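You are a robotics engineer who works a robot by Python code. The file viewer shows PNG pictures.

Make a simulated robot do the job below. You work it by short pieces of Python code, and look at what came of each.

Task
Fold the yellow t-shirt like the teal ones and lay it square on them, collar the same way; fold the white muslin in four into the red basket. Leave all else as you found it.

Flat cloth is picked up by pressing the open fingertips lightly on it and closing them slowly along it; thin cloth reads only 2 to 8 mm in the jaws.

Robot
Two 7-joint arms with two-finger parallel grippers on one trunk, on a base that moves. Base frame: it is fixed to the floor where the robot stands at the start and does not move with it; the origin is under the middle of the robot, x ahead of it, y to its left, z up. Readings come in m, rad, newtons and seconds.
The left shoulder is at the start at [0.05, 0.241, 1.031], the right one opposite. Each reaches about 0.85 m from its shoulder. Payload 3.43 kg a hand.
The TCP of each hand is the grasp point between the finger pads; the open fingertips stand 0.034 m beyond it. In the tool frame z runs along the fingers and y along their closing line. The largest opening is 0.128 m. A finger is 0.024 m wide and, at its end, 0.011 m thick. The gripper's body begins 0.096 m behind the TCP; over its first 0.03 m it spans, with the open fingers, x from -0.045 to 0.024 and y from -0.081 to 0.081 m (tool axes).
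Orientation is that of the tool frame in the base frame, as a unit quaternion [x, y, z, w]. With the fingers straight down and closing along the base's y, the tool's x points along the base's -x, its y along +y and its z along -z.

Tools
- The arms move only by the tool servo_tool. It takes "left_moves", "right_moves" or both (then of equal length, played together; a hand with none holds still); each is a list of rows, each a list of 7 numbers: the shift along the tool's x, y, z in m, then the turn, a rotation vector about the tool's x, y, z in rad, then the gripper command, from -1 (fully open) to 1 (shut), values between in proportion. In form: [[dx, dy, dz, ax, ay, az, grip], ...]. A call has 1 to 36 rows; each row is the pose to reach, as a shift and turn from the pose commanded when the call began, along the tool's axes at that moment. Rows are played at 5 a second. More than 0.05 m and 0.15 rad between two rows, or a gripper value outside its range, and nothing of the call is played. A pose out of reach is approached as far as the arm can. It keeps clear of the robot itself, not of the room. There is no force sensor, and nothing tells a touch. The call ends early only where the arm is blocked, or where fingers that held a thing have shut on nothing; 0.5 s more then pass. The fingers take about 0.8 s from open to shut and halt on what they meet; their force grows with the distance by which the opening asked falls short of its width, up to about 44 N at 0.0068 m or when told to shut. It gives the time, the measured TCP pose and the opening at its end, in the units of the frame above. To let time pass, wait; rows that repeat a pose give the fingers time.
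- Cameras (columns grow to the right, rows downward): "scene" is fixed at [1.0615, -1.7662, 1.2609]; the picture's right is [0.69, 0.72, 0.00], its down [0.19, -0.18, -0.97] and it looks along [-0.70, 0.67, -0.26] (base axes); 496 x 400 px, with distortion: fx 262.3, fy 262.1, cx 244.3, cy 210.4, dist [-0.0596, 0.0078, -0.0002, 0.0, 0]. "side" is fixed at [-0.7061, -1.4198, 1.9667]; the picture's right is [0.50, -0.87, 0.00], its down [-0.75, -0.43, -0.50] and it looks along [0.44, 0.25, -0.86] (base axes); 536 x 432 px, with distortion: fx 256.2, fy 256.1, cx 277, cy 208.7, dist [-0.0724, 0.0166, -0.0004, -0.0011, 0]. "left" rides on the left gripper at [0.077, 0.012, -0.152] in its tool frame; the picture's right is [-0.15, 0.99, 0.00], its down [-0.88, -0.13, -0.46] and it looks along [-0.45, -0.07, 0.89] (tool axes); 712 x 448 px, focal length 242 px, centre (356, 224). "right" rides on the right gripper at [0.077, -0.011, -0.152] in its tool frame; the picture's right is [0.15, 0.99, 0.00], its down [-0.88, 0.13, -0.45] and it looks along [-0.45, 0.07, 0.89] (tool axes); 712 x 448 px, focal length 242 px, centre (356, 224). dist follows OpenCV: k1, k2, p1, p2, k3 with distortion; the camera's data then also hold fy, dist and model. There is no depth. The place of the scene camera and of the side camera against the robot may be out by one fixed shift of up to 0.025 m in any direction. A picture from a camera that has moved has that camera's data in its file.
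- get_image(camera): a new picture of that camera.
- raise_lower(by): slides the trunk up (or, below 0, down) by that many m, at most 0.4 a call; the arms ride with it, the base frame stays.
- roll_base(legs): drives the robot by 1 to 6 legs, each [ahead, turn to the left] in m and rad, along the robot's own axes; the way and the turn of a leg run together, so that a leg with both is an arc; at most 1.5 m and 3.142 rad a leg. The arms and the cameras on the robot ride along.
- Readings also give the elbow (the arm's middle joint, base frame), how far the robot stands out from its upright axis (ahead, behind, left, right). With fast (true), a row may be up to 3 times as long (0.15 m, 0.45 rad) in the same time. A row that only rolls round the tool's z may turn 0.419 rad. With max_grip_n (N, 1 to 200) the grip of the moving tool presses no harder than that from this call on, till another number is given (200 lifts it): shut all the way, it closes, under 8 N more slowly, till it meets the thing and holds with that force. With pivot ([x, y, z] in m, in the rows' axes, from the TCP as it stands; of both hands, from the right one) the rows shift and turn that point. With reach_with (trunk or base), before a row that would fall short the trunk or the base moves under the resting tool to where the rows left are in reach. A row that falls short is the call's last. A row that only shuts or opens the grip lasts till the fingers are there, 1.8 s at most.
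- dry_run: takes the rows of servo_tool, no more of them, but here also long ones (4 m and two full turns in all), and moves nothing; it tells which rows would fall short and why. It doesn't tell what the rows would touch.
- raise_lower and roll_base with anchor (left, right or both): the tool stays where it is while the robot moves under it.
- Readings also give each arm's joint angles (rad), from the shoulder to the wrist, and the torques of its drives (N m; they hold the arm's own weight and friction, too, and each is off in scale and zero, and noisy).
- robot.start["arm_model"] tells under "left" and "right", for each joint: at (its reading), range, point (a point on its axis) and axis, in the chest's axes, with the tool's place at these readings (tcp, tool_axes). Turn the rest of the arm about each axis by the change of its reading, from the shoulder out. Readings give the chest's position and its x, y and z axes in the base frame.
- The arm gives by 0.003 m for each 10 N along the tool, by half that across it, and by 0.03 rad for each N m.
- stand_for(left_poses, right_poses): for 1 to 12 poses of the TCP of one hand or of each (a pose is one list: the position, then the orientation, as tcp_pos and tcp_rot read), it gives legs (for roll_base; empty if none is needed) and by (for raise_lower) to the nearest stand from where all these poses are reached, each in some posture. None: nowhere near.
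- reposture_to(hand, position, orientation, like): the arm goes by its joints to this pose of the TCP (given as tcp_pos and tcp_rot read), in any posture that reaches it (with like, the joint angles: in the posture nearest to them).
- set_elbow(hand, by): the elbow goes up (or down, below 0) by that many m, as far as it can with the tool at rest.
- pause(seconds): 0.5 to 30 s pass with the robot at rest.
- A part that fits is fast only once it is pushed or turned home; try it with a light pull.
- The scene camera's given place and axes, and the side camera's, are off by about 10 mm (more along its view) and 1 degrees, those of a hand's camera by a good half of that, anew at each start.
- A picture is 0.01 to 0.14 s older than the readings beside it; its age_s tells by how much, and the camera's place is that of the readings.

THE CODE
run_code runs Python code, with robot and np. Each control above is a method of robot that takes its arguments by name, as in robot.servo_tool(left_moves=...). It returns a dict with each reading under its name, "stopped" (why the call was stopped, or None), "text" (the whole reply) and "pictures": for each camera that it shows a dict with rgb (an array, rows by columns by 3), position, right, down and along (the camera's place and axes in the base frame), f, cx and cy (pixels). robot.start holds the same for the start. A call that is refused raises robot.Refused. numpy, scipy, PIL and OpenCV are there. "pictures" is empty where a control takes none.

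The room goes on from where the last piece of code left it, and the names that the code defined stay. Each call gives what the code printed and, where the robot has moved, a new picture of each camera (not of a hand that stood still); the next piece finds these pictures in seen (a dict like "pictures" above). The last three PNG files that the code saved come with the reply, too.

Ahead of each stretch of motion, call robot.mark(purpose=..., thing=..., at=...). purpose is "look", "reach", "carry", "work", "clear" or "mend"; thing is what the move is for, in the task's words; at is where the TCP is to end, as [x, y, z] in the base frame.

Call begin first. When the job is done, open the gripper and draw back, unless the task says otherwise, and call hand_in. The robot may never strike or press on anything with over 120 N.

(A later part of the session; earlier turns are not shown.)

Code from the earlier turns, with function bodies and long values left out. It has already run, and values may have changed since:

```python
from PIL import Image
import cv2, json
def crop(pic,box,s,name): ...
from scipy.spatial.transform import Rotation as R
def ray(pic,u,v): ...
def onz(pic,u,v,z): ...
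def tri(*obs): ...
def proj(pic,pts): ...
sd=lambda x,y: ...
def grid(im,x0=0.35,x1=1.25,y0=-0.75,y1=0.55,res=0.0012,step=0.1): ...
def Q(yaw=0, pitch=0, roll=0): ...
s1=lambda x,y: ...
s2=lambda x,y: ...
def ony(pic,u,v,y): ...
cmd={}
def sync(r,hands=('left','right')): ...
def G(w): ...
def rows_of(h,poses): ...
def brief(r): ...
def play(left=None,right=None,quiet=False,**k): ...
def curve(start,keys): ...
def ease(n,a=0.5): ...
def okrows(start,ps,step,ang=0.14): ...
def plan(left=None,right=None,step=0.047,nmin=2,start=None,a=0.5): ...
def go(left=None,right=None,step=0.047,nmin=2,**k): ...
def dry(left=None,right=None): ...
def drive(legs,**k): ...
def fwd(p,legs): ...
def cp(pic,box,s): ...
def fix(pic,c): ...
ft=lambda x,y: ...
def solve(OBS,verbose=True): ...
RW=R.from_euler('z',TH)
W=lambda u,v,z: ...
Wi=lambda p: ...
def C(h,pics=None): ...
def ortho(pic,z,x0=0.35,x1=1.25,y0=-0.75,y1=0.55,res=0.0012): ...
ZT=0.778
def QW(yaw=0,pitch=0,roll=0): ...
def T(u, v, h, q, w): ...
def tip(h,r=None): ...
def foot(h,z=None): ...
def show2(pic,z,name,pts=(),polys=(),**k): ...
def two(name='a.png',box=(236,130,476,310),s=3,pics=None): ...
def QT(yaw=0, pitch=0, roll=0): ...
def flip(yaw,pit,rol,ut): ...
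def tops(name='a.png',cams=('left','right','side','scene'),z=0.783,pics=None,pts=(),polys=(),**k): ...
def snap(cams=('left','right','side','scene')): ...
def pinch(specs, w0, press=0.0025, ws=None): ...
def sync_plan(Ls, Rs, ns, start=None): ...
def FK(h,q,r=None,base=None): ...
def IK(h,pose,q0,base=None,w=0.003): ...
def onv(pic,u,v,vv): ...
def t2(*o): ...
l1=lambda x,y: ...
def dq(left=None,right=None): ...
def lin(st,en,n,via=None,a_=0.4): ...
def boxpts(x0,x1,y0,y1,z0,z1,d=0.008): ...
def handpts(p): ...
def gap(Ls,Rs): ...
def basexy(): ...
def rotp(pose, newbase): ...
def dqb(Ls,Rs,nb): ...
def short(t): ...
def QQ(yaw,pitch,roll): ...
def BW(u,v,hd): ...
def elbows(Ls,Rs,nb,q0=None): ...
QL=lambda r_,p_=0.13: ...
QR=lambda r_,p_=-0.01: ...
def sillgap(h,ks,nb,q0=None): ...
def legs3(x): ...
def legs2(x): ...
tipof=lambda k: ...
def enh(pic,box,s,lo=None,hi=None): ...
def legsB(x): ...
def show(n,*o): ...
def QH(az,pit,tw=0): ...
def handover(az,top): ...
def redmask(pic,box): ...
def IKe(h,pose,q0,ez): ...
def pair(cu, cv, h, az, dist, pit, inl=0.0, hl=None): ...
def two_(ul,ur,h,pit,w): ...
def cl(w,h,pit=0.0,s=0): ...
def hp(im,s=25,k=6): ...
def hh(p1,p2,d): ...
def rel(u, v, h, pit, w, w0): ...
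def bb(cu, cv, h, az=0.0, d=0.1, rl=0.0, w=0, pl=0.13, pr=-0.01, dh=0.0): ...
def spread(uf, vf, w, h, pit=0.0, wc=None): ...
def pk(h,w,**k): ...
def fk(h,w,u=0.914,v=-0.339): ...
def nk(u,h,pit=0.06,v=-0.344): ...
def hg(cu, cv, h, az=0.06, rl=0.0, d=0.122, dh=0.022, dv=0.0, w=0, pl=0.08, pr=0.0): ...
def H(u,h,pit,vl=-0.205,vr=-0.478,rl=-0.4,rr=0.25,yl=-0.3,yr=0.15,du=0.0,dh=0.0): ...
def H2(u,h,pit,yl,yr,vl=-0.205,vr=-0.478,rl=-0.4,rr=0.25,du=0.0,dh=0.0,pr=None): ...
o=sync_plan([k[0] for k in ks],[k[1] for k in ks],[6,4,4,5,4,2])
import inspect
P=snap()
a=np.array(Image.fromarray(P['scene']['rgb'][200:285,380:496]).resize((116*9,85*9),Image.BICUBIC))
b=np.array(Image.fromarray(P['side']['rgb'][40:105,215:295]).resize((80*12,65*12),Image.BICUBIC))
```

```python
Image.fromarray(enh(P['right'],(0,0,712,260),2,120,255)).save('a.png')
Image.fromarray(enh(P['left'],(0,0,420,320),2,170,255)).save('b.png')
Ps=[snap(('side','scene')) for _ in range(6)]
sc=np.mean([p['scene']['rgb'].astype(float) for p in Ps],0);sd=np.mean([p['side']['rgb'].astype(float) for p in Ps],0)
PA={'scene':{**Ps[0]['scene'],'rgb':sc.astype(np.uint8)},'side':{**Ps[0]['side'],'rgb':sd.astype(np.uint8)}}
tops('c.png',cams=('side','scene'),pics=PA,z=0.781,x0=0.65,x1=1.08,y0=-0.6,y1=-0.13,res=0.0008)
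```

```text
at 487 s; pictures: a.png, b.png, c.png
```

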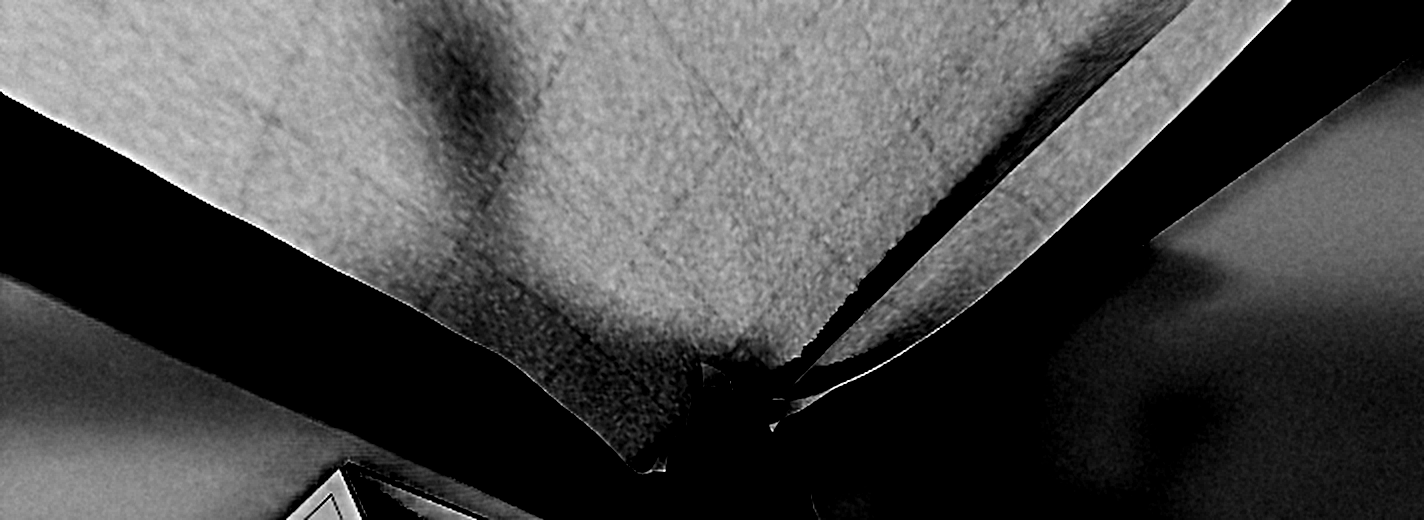

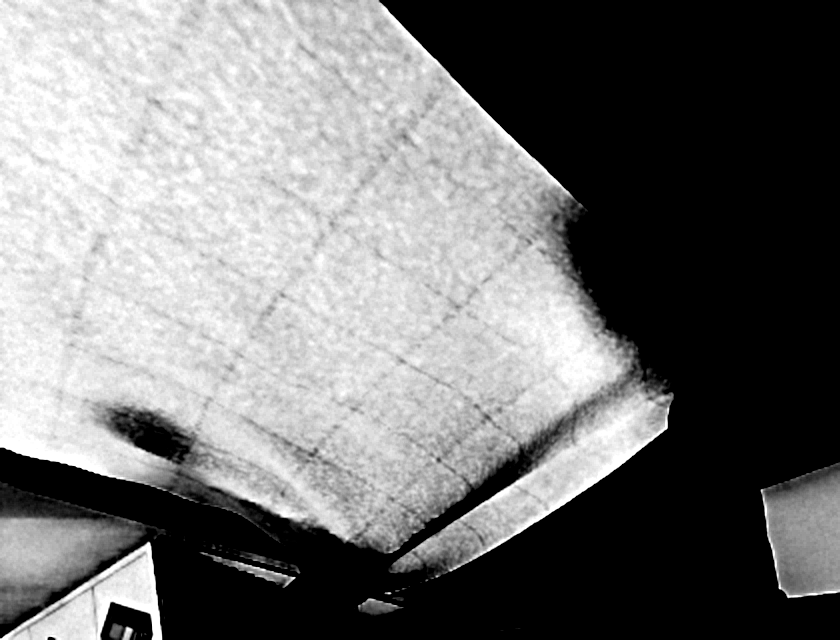

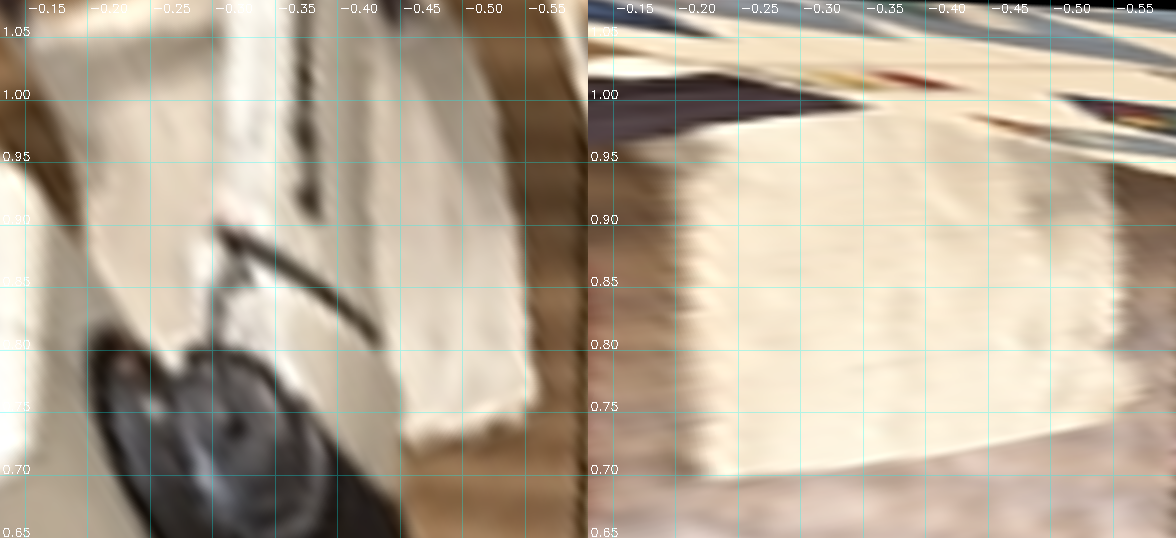

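```python
def ypr(q):
    m=(RW.inv()*q*R.from_quat([0,1,0,0]).inv()).as_euler('XYZ');return np.round([m[2],-m[1],m[0]],2)
print(ypr(cmd['left'][1]),ypr(cmd['right'][1]))
ks=[H2(0.97,0.10,0.22,-0.7,0.3,-0.19,-0.479,-0.3,0.25),H2(0.90,0.13,0.05,-0.7,0.0,-0.19,-0.479,-0.3,0.22,dh=-0.005)]
o=sync_plan([k[0] for k in ks],[k[1] for k in ks],[3,4])
print(dq(**o));print(gap(o['left'],o['right']))
```

```text
[-0.45  0.42 -0.2 ] [-0.8   0.42  0.08]
Traceback (most recent call last):
  File "code230", line 5, in <module>
    o=sync_plan([k[0] for k in ks],[k[1] for k in ks],[3,4])
  File "code33", line 13, in sync_plan
    assert okrows(st[h],out[h],0.0495,0.149),h
           ~~~~~~^^^^^^^^^^^^^^^^^^^^^^^^^^^
AssertionError: right
at 487 s; pictures: none, as the robot has not moved
```

```python
ks=[H2(0.97,0.10,0.25,-0.5,-0.8,-0.19,-0.479,-0.22,0.1),H2(0.90,0.13,0.03,-0.6,-0.8,-0.19,-0.479,-0.25,0.12,dh=-0.005)]
o=sync_plan([k[0] for k in ks],[k[1] for k in ks],[3,4])
print(dq(**o));print(gap(o['left'],o['right']))
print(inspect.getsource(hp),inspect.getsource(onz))
```

```text
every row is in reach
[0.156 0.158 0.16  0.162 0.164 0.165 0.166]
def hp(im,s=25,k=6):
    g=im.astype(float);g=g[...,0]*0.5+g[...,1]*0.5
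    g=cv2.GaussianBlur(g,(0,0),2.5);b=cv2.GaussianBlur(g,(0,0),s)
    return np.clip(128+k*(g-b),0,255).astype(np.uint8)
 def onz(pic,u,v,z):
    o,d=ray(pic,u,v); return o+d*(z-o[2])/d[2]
at 487 s; pictures: scene, side
```

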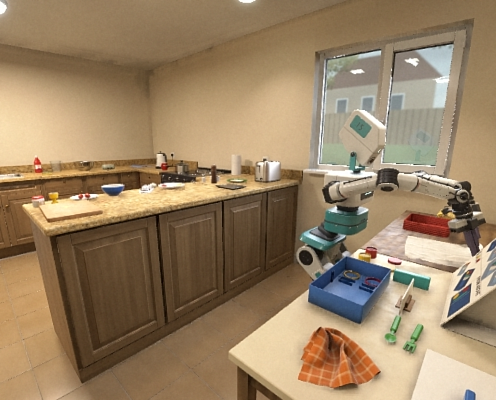

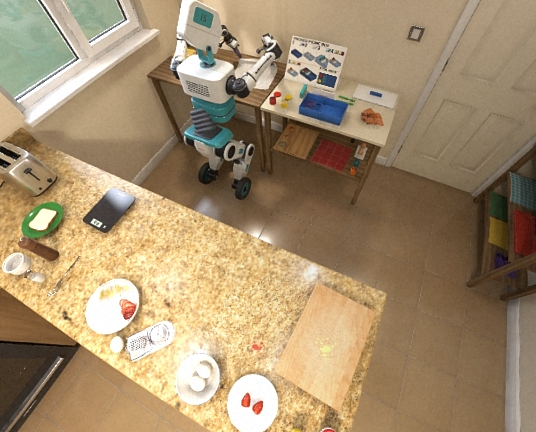

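```python
robot.mark(purpose="work",thing="white muslin",at=[float(x) for x in o['left'][-1][0]])
r=play(**o)
P=snap()
tops('a.png',pics=P,z=0.781,x0=0.62,x1=1.05,y0=-0.6,y1=-0.13,res=0.0008)
print(tip('left'),tip('right'))
```

```text
t 488.5 stopped None
  left [ 0.91   -0.1119  0.9409] err [-0.0003  0.     -0.    ] w 0.0015 elbow [0.65, 0.105, 1.109] q [1.869, 0.597, -1.618, 1.258, -1.199, 1.569, -3.012]
  right [ 0.9333 -0.4125  0.9374] err [-0.0002 -0.      0.0007] w 0.0023 elbow [0.69, -0.625, 1.163] q [2.058, 0.356, -1.993, 1.129, 2.161, -1.468, 1.435]
  base [0.3588, -0.3085, 0.04] chest [0.3605, -0.3065, 1.0314]
[ 0.8997 -0.1901  0.13  ] [ 0.8999 -0.4789  0.1257]
at 489 s; pictures: scene, right, left, side, a.png
```

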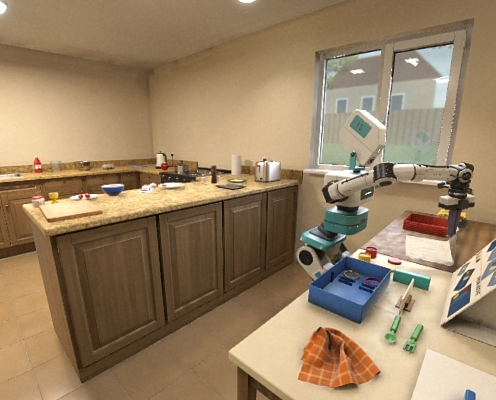

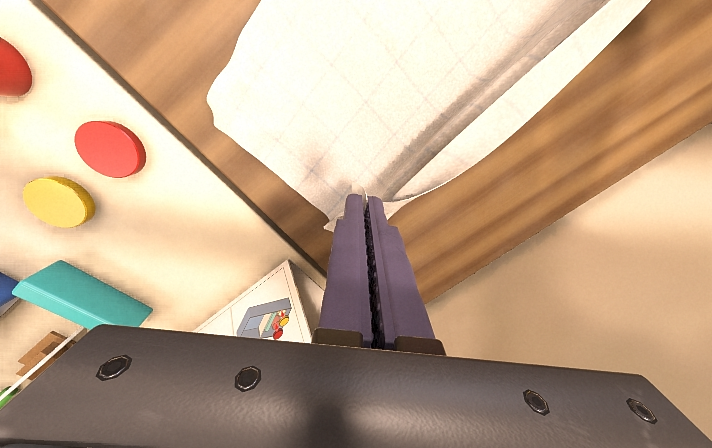

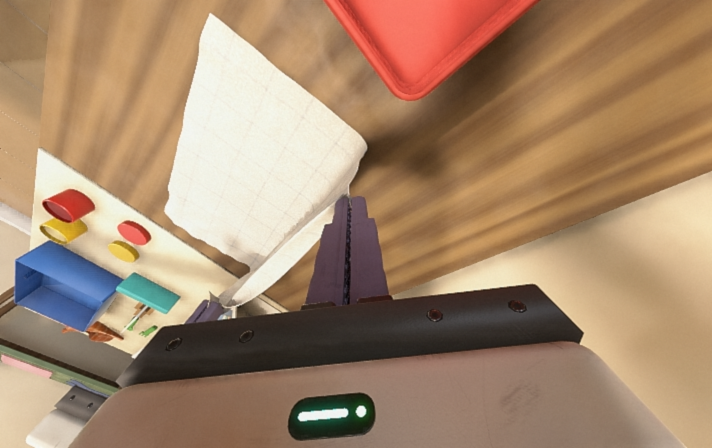

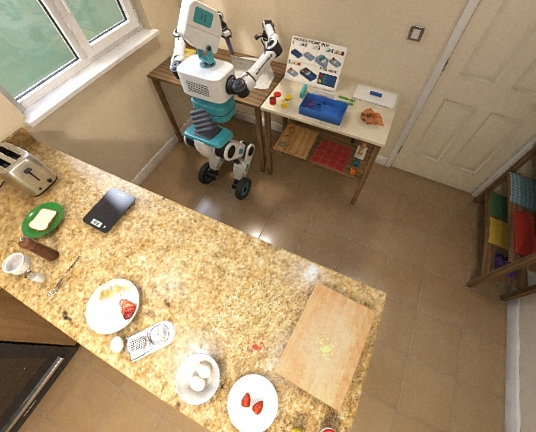

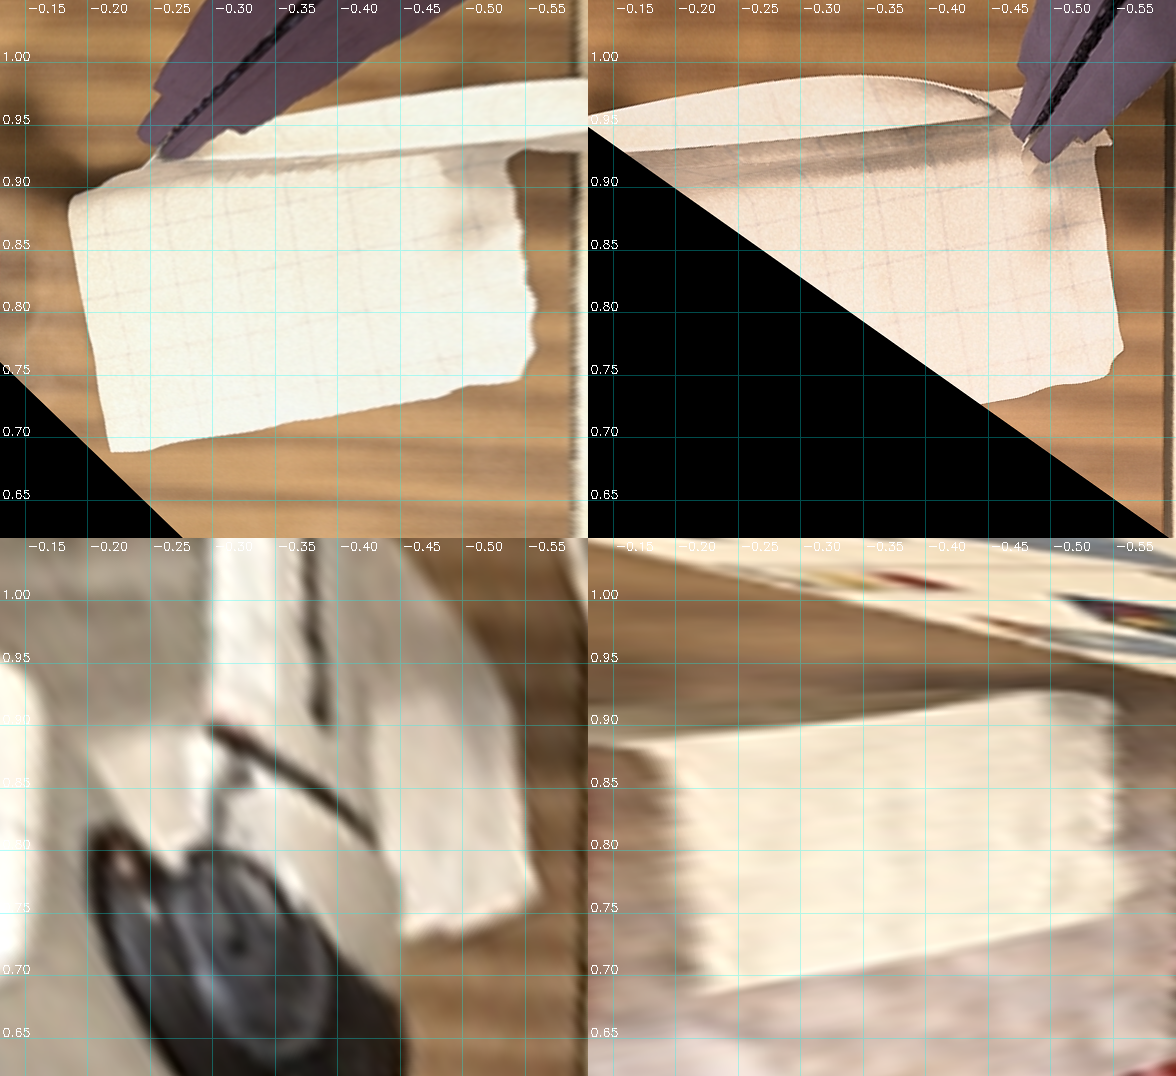

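```python
crop(P['right'],(290,0,690,260),3,'a.png')
crop(P['left'],(170,120,400,330),5,'b.png')
Ps=[snap(('side','scene')) for _ in range(6)]
sc=np.mean([p['scene']['rgb'].astype(float) for p in Ps],0).astype(np.uint8);sd=np.mean([p['side']['rgb'].astype(float) for p in Ps],0).astype(np.uint8)
a=np.array(Image.fromarray(sc[205:275,395:475]).resize((80*9,70*9),Image.LANCZOS))
b=np.array(Image.fromarray(sd[30:100,215:295]).resize((80*9,70*9),Image.LANCZOS))
Image.fromarray(np.hstack([a,b])).save('c.png')
```

```text
at 489 s; pictures: a.png, b.png, c.png
```

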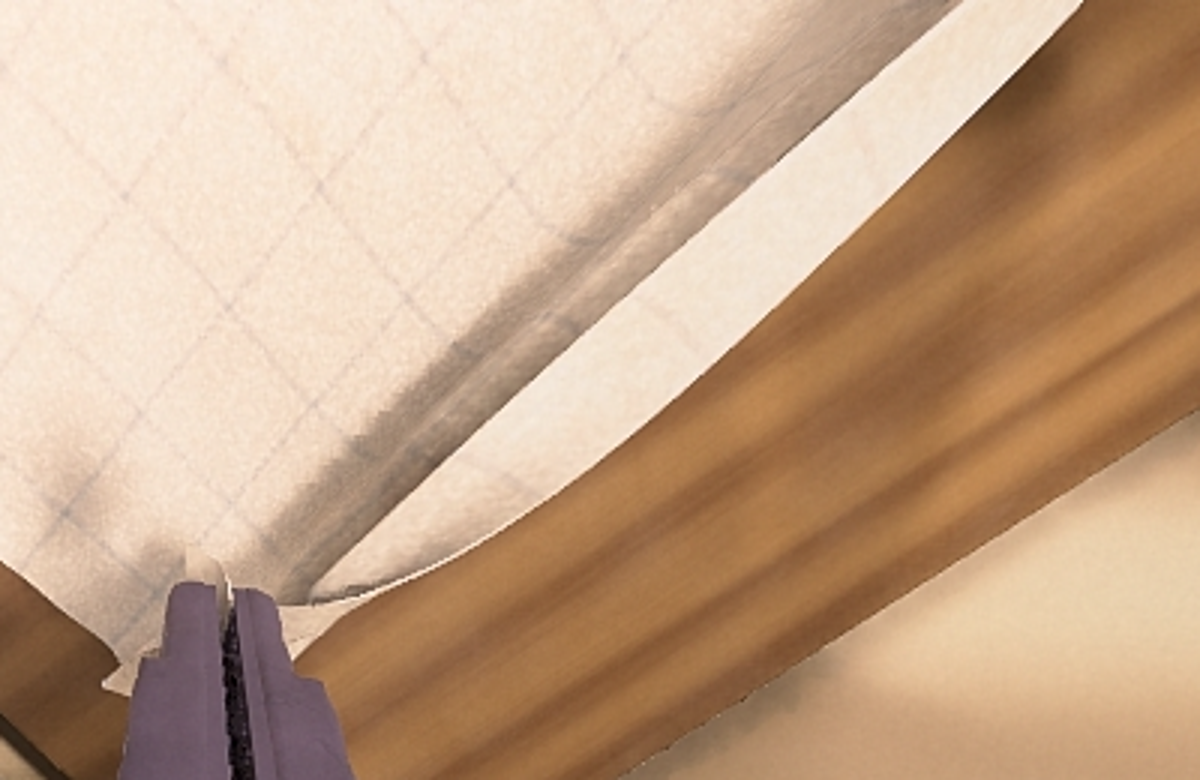

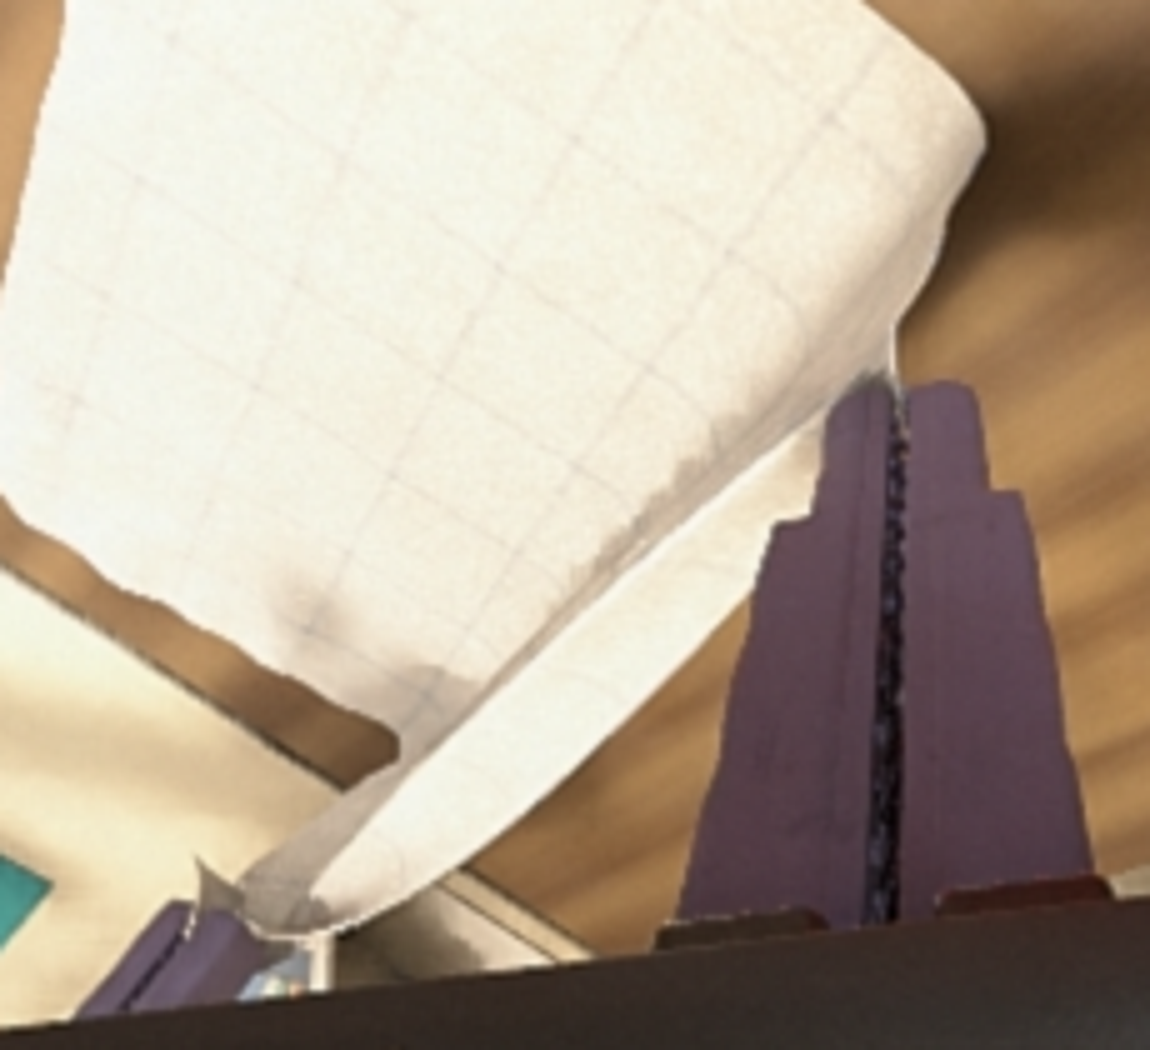

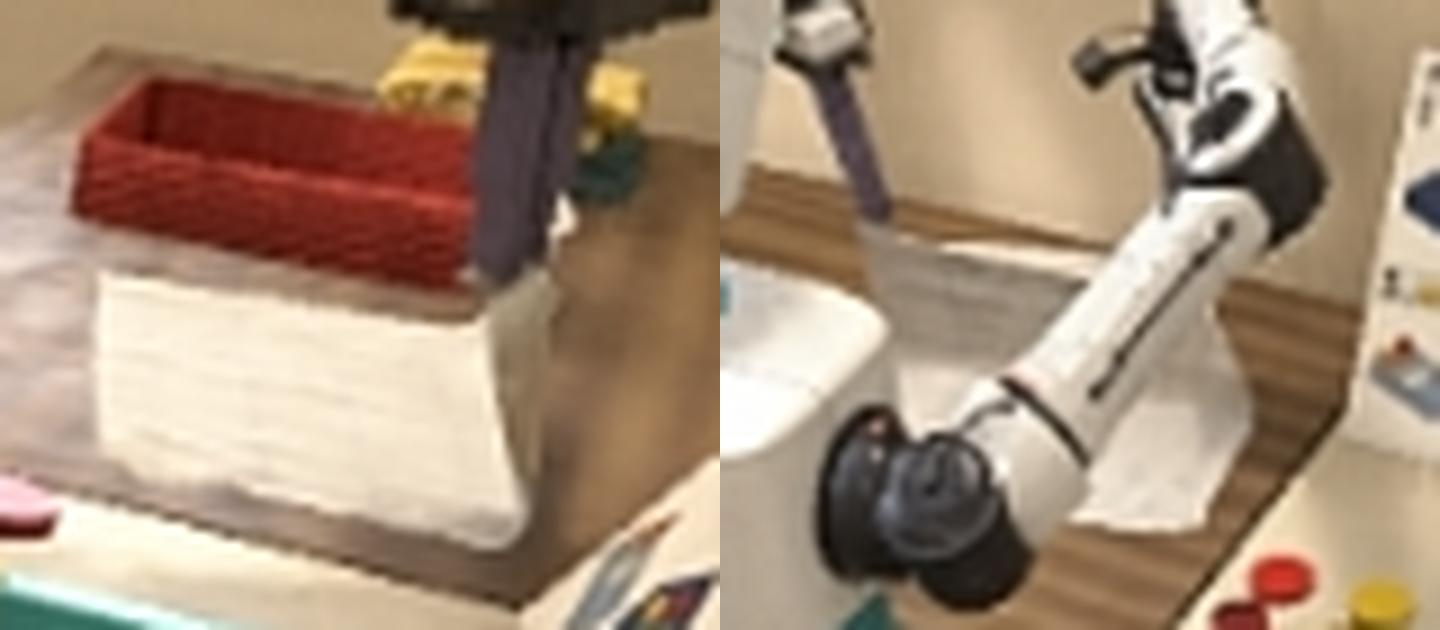

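```python
A0=np.array([0.688,-0.218]);AZ=0.17
eu=np.array([np.cos(AZ),np.sin(AZ)]);eb=np.array([np.sin(AZ),-np.cos(AZ)])
def AB(a,b): return A0+a*eu+b*eb
def TL(a,b,h,y,p,r,w=0): return T(*AB(a,b),h,QT(y,p,r),w)
for yl in (-0.7,-0.9,-1.1,-1.3):
  for pl in (0.5,0.8):
    Lk=[TL(0.165,0.008,0.142,(-0.6*2+yl)/3,pl*0.4,-0.25),TL(0.11,0.008,0.122,(-0.6+2*yl)/3,pl*0.75,-0.25),TL(0.065,0.008,0.08,yl,pl,-0.25),TL(0.04,0.008,0.04,yl,pl,-0.25),TL(0.031,0.008,0.018,yl,pl,-0.25)]
    Rk=[TL(0.14,0.296,0.125,-0.6,0.12,0.12),TL(0.105,0.297,0.107,-0.35,0.25,0.12),TL(0.07,0.298,0.072,-0.15,0.35,0.12),TL(0.05,0.298,0.038,-0.1,0.35,0.12),TL(0.043,0.298,0.018,-0.1,0.35,0.12)]
    o=sync_plan(Lk,Rk,[4,4,4,2,2])
    print(yl,pl,dq(**o)[:260],gap(o['left'],o['right']).min())
```

```text
-0.7 0.5 left hand would fall short: row 14, 15, 16 (row 14: joint 4 at its end (1 is at the shoulder); short by 0.019 m and 0.0 rad; the last pose is in reach with the trunk moved by -0.1 m; with reach_with the robot looks for a place from which the rows are in reach) 0.166
-0.7 0.8 left hand would fall short: row 11, 12, 13, 14, 15, 16 (row 11: joint 4 at its end (1 is at the shoulder); short by 0.02 m and 0.052 rad; the last pose is in reach with the trunk moved by 0.15 m; with reach_with the robot looks for a place from which the rows  0.165
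-0.9 0.5 left hand would fall short: row 14, 15, 16 (row 14: joint 4 at its end (1 is at the shoulder); short by 0.019 m and 0.0 rad; the last pose is in reach with the trunk moved by -0.1 m; with reach_with the robot looks for a place from which the rows are in reach) 0.166
-0.9 0.8 left hand would fall short: row 11, 12, 13, 14, 15, 16 (row 11: joint 4 at its end (1 is at the shoulder); short by 0.02 m and 0.07 rad; the last pose is in reach with the trunk moved by 0.15 m; with reach_with the robot looks for a place from which the rows a 0.165
-1.1 0.5 left hand would fall short: row 14, 15, 16 (row 14: joint 4 at its end (1 is at the shoulder); short by 0.019 m and 0.0 rad; the last pose is in reach with the trunk moved by -0.1 m; with reach_with the robot looks for a place from which the rows are in reach) 0.165
-1.1 0.8 left hand would fall short: row 11, 12, 13, 14, 15, 16 (row 11: joint 4 at its end (1 is at the shoulder); short by 0.02 m and 0.07 rad; the last pose is in reach with the trunk moved by 0.15 m; with reach_with the robot looks for a place from which the rows a 0.164
-1.3 0.5 left hand would fall short: row 14, 15, 16 (row 14: joint 4 at its end (1 is at the shoulder); short by 0.019 m and 0.0 rad; the last pose is in reach with the trunk moved by -0.1 m; with reach_with the robot looks for a place from which the rows are in reach) 0.165
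-1.3 0.8 left hand would fall short: row 11, 12, 13, 14, 15, 16 (row 11: joint 4 at its end (1 is at the shoulder); short by 0.02 m and 0.087 rad; the last pose is in reach with the trunk moved by 0.15 m; with reach_with the robot looks for a place from which the rows  0.164
at 489 s; pictures: scene, side
```

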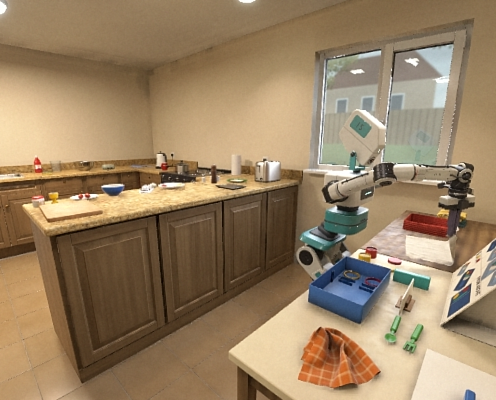

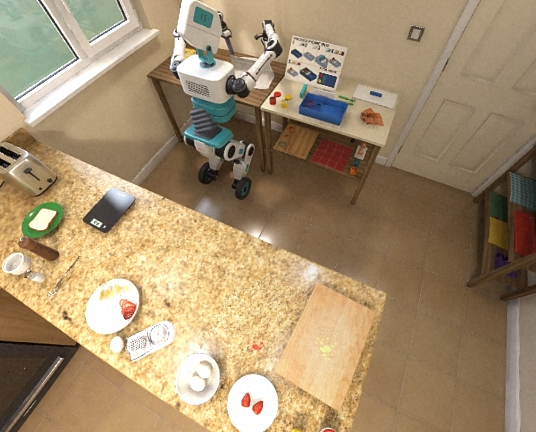

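```python
for yl in (-1.1,-1.35,-1.55):
  for pl,rl in ((0.35,-0.25),(0.42,-0.1),(0.5,0.0),(0.38,-0.45)):
    Lk=[TL(0.165,0.008,0.142,(-0.6*3+yl)/4,0.3,-0.25),TL(0.11,0.008,0.122,(-0.6+yl)/2,0.5,(rl-0.25)/2),TL(0.065,0.008,0.08,(-0.6+3*yl)/4,pl+0.08,rl),TL(0.04,0.008,0.04,yl,pl+0.02,rl),TL(0.031,0.008,0.018,yl,pl,rl)]
    Rk=[TL(0.14,0.296,0.125,-0.6,0.12,0.12),TL(0.105,0.297,0.107,-0.35,0.25,0.12),TL(0.07,0.298,0.072,-0.15,0.35,0.12),TL(0.05,0.298,0.038,-0.1,0.35,0.12),TL(0.043,0.298,0.018,-0.1,0.35,0.12)]
    o=sync_plan(Lk,Rk,[4,4,4,3,2])
    print(yl,pl,rl,dq(**o)[:160],gap(o['left'],o['right']).min())
```

```text
-1.1 0.35 -0.25 every row is in reach 0.165
-1.1 0.42 -0.1 every row is in reach 0.165
-1.1 0.5 0.0 every row is in reach 0.165
-1.1 0.38 -0.45 every row is in reach 0.165
-1.35 0.35 -0.25 every row is in reach 0.164
-1.35 0.42 -0.1 every row is in reach 0.164
-1.35 0.5 0.0 every row is in reach 0.164
-1.35 0.38 -0.45 every row is in reach 0.164
-1.55 0.35 -0.25 every row is in reach 0.164
-1.55 0.42 -0.1 every row is in reach 0.164
-1.55 0.5 0.0 every row is in reach 0.164
-1.55 0.38 -0.45 every row is in reach 0.164
at 489 s; pictures: scene, side
```

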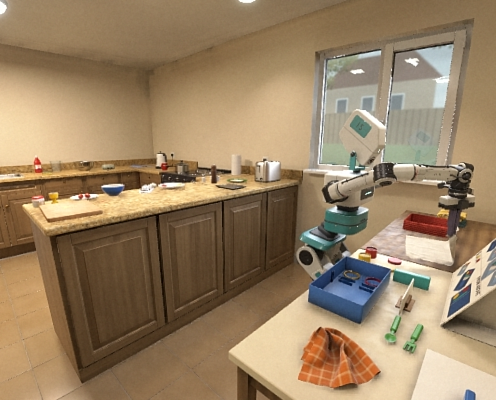

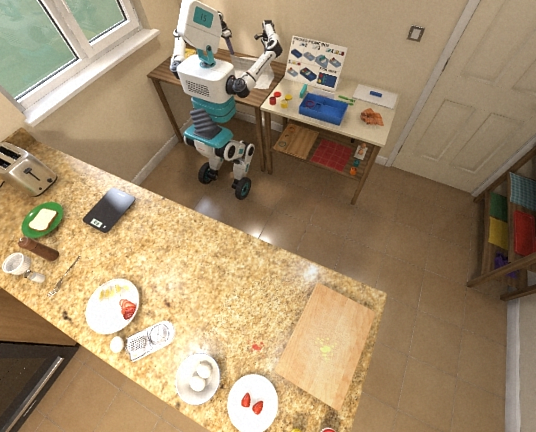

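```python
yl,pl,rl=-1.5,0.42,-0.15
Lk=[TL(0.165,0.008,0.142,-0.82,0.3,-0.25),TL(0.11,0.008,0.122,-1.12,0.5,-0.2),TL(0.062,0.008,0.078,-1.42,0.5,rl)]
Rk=[TL(0.14,0.296,0.125,-0.6,0.12,0.12),TL(0.105,0.297,0.107,-0.35,0.25,0.12),TL(0.068,0.298,0.072,-0.15,0.35,0.12)]
o=sync_plan(Lk,Rk,[4,4,4])
d=dq(**o);print(d)
assert 'every row' in d
robot.mark(purpose="work",thing="white muslin",at=[float(x) for x in o['left'][-1][0]])
r=play(**o)
P=snap()
tops('a.png',pics=P,z=0.781,x0=0.62,x1=1.05,y0=-0.6,y1=-0.13,res=0.0008)
print(tip('left'),tip('right'))
```

```text
every row is in reach
t 492.0 stopped None
  left [ 0.7482 -0.1545  0.8848] err [-0.     -0.0007 -0.0007] w 0.0015 elbow [0.595, 0.166, 1.11] q [1.953, 0.855, -1.705, 2.431, -1.801, 1.368, -2.864]
  right [ 0.8294 -0.4414  0.8818] err [-0.0008  0.0001  0.0001] w 0.0023 elbow [0.622, -0.738, 1.168] q [2.231, 0.759, -2.1, 2.072, 1.672, -1.073, 1.375]
  base [0.3588, -0.3085, 0.04] chest [0.3604, -0.3066, 1.0305]
[ 0.7504 -0.2162  0.0773] [ 0.8047 -0.5     0.0721]
at 492 s; pictures: scene, right, left, side, a.png
```

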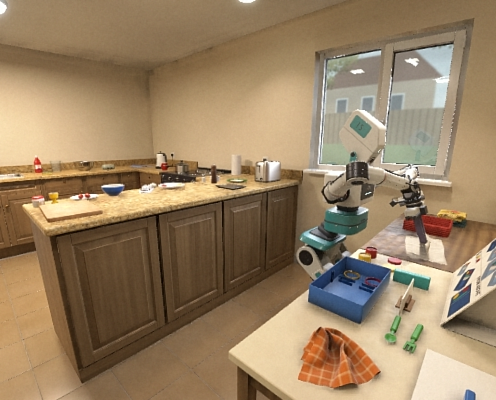

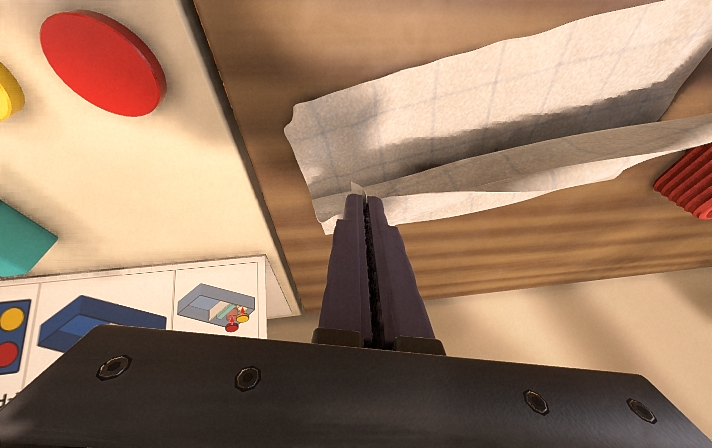

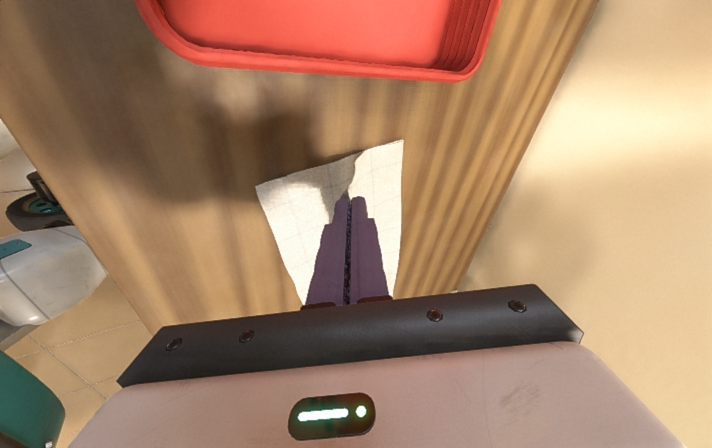

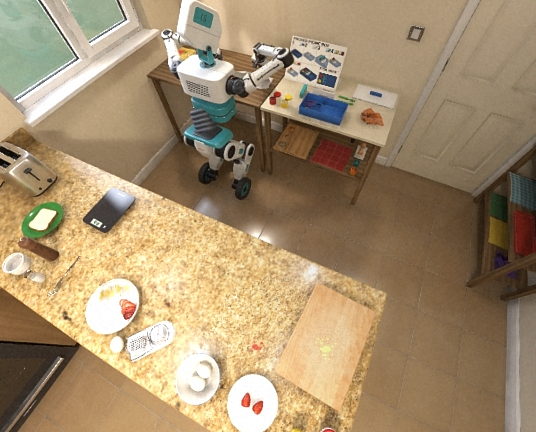

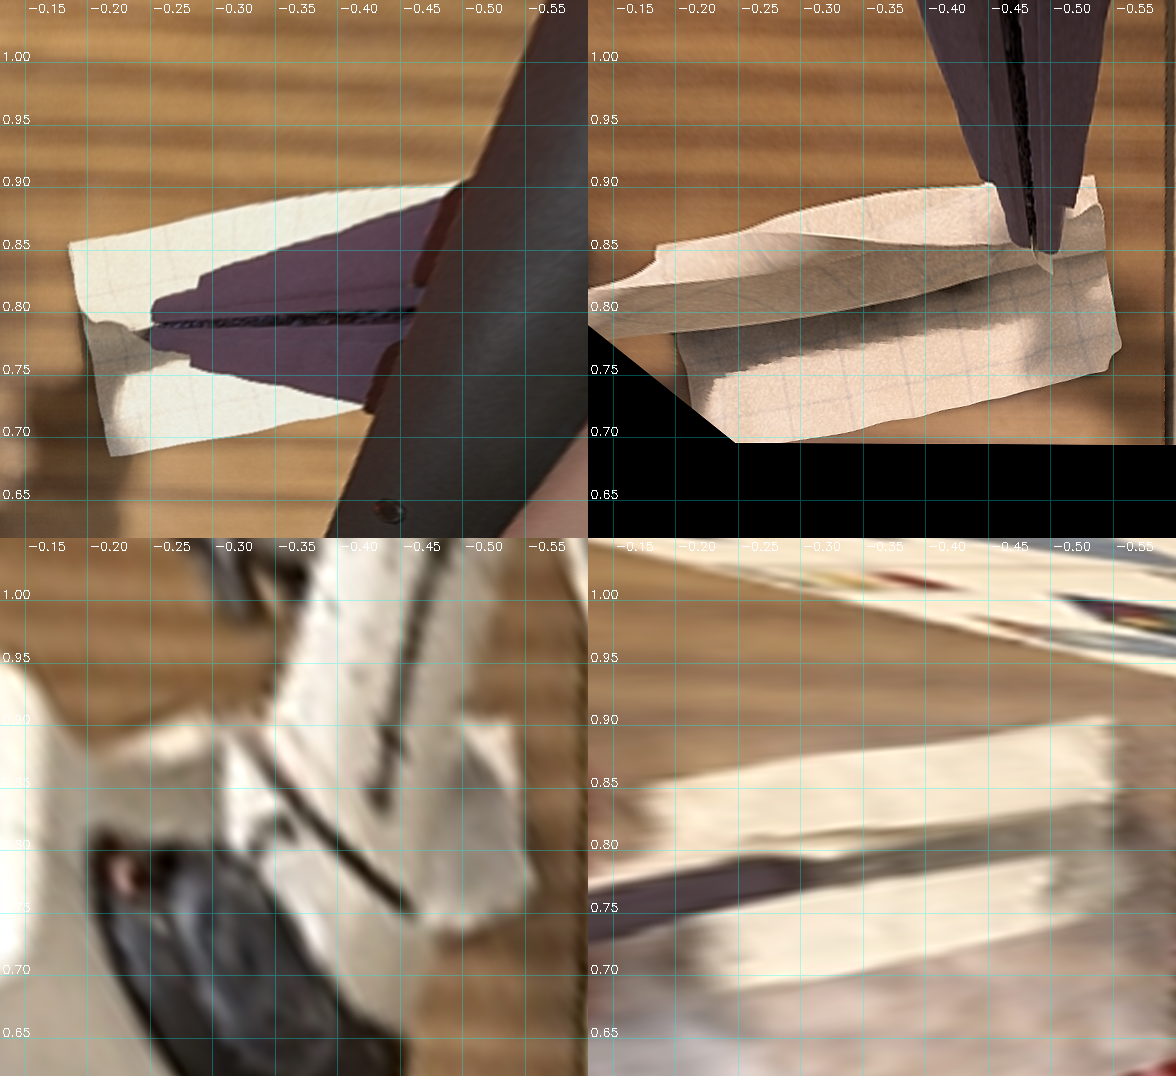

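```python
crop(P['right'],(270,60,712,260),3,'a.png')
crop(P['left'],(240,120,420,320),5,'b.png')
Ps=[snap(('scene',)) for _ in range(8)]
sc=np.mean([p['scene']['rgb'].astype(float) for p in Ps],0).astype(np.uint8)
Image.fromarray(sc[210:275,395:465]).resize((70*12,65*12),Image.LANCZOS).save('c.png')
def ab(p):
    d=Wi(p)[:2]-A0;return np.round([d@eu,d@eb],4)
for n,px in (('A',(256,186)),('FL',(402,139))): print(n,ab(onz(C('left',P),*px,ZT+0.004)))
for n,px in (('B',(294,104)),('B2',(285,127)),('FR',(325,234))): print(n,ab(onz(C('right',P),*px,ZT+0.004)))
```

```text
A [-0.0018 -0.0004]
FL [ 0.1691 -0.0054]
B [0.0091 0.3325]
B2 [0.0246 0.3457]
FR [0.1633 0.3491]
at 492 s; pictures: a.png, b.png, c.png
```

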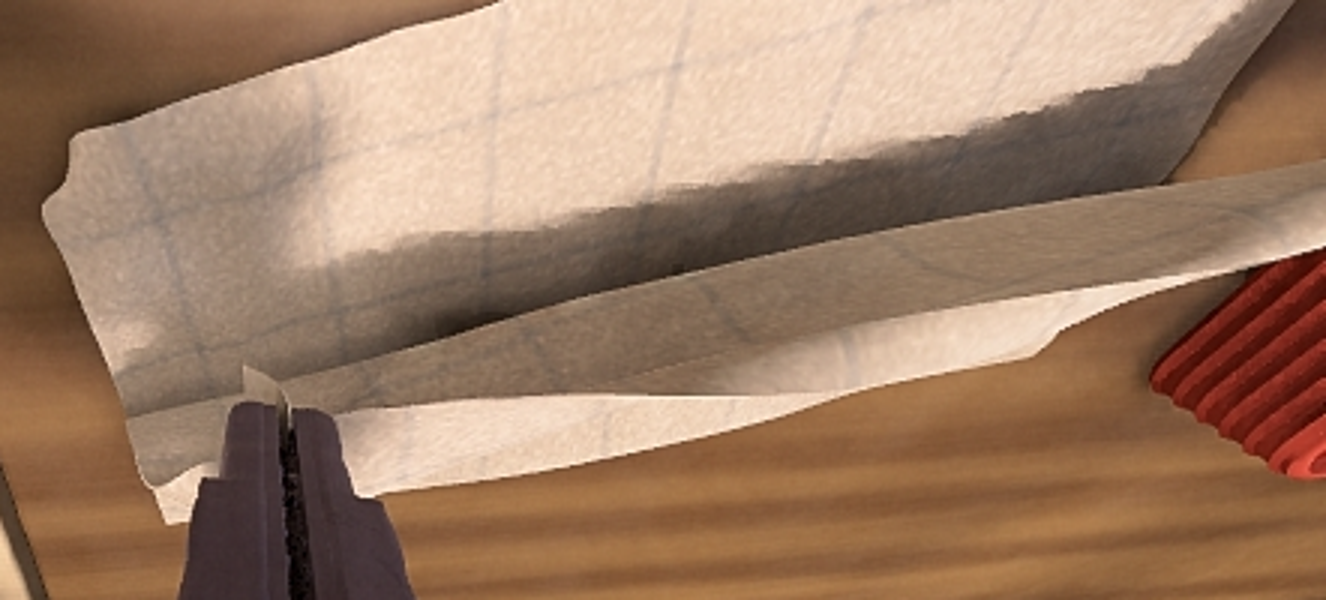

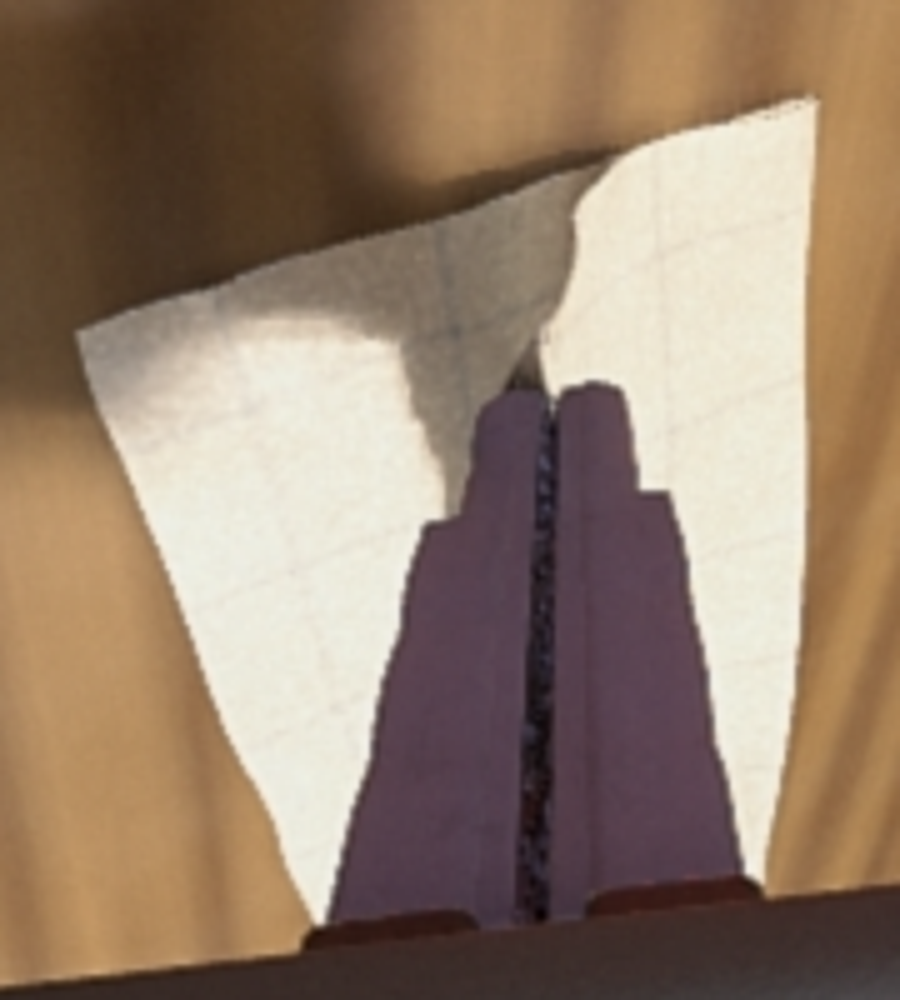

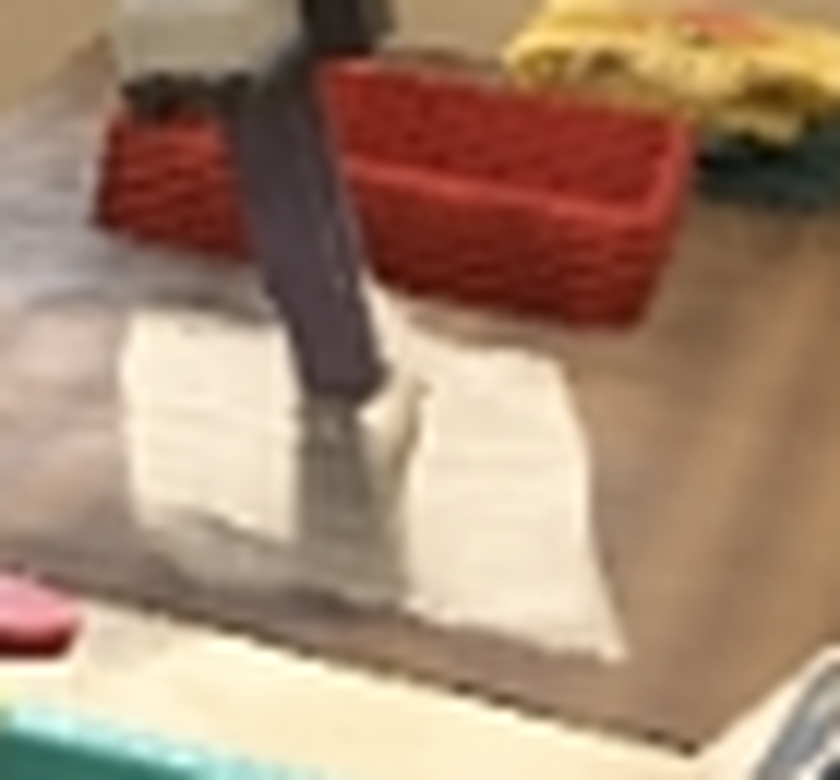

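```python
Ps=[snap(('right',)) for _ in range(8)]
rr_=np.mean([p['right']['rgb'].astype(float) for p in Ps],0).astype(np.uint8)
PR={'right':{**Ps[0]['right'],'rgb':rr_}}
im=np.array(Image.fromarray(rr_).crop((280,90,712,245)).resize((432*4,155*4),Image.LANCZOS)).astype(float)
g=np.log(im[...,0]*0.6+im[...,1]*0.4+1);g=cv2.GaussianBlur(g,(0,0),2.0)
md=cv2.medianBlur((g*40).astype(np.uint8),41).astype(float)/40
Image.fromarray(np.clip(128+1100*(g-md),0,255).astype(np.uint8)).save('a.png')
Image.fromarray(im.astype(np.uint8)).save('b.png')
```

```text
at 492 s; pictures: a.png, b.png
```

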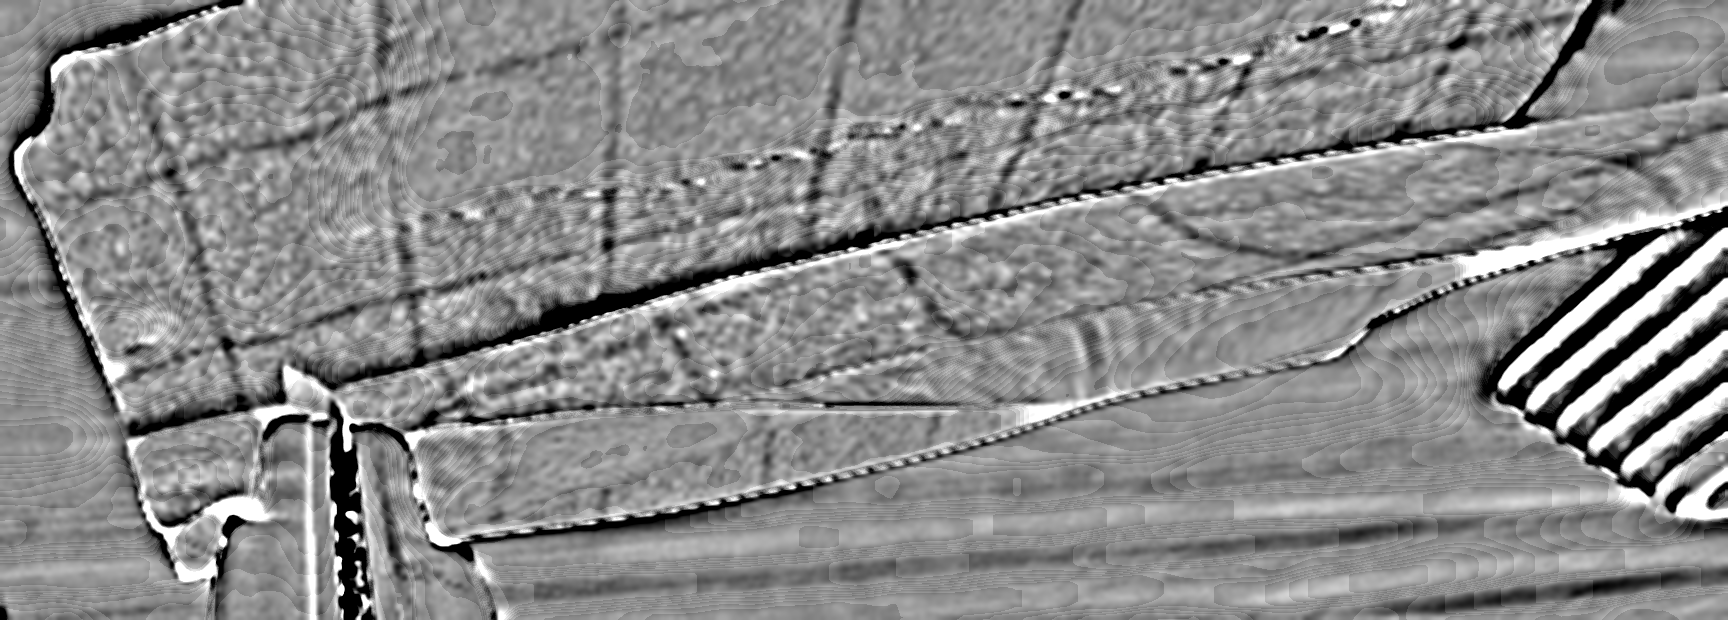

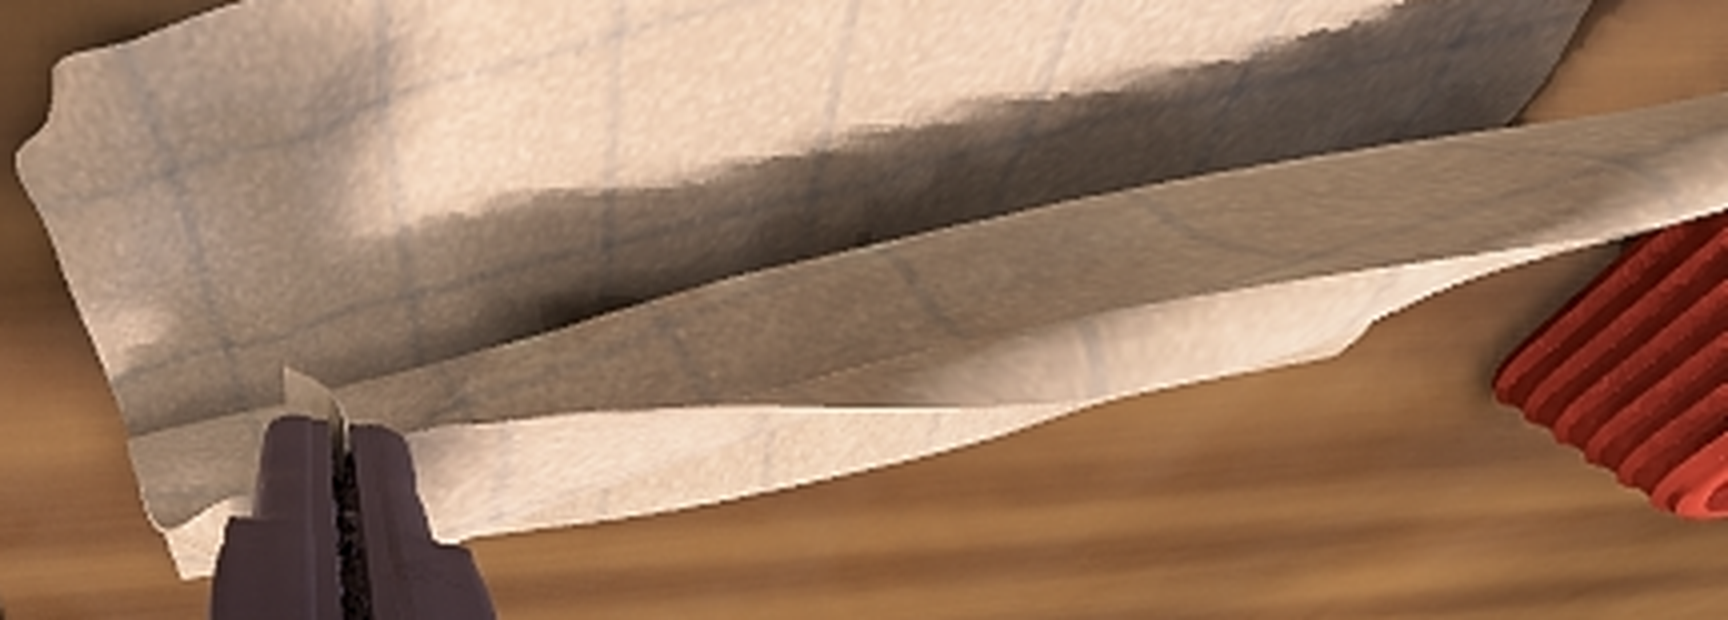

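```python
Lk=[TL(0.115,0.005,0.115,-1.25,0.52,-0.15),TL(0.165,0.004,0.14,-1.05,0.5,-0.15),TL(0.195,0.004,0.136,-0.95,0.5,-0.15),TL(0.15,0.004,0.124,-1.1,0.55,-0.15),TL(0.10,0.004,0.085,-1.35,0.55,-0.15)]
Rk=[TL(0.115,0.302,0.108,-0.1,0.35,0.12),TL(0.165,0.303,0.135,-0.1,0.3,0.12),TL(0.195,0.303,0.132,-0.1,0.3,0.12),TL(0.15,0.304,0.113,-0.1,0.4,0.12),TL(0.10,0.304,0.068,-0.1,0.45,0.12)]
o=sync_plan(Lk,Rk,[3,3,2,3,3])
d=dq(**o);print(d,gap(o['left'],o['right']).min())
print(np.min([Wi(handpts(p)[np.argmin([Wi(x)[1] for x in handpts(p)])])[1] for p in o['right']]))
```

```text
every row is in reach 0.185
-0.6043330040527967
at 492 s; pictures: scene, side
```

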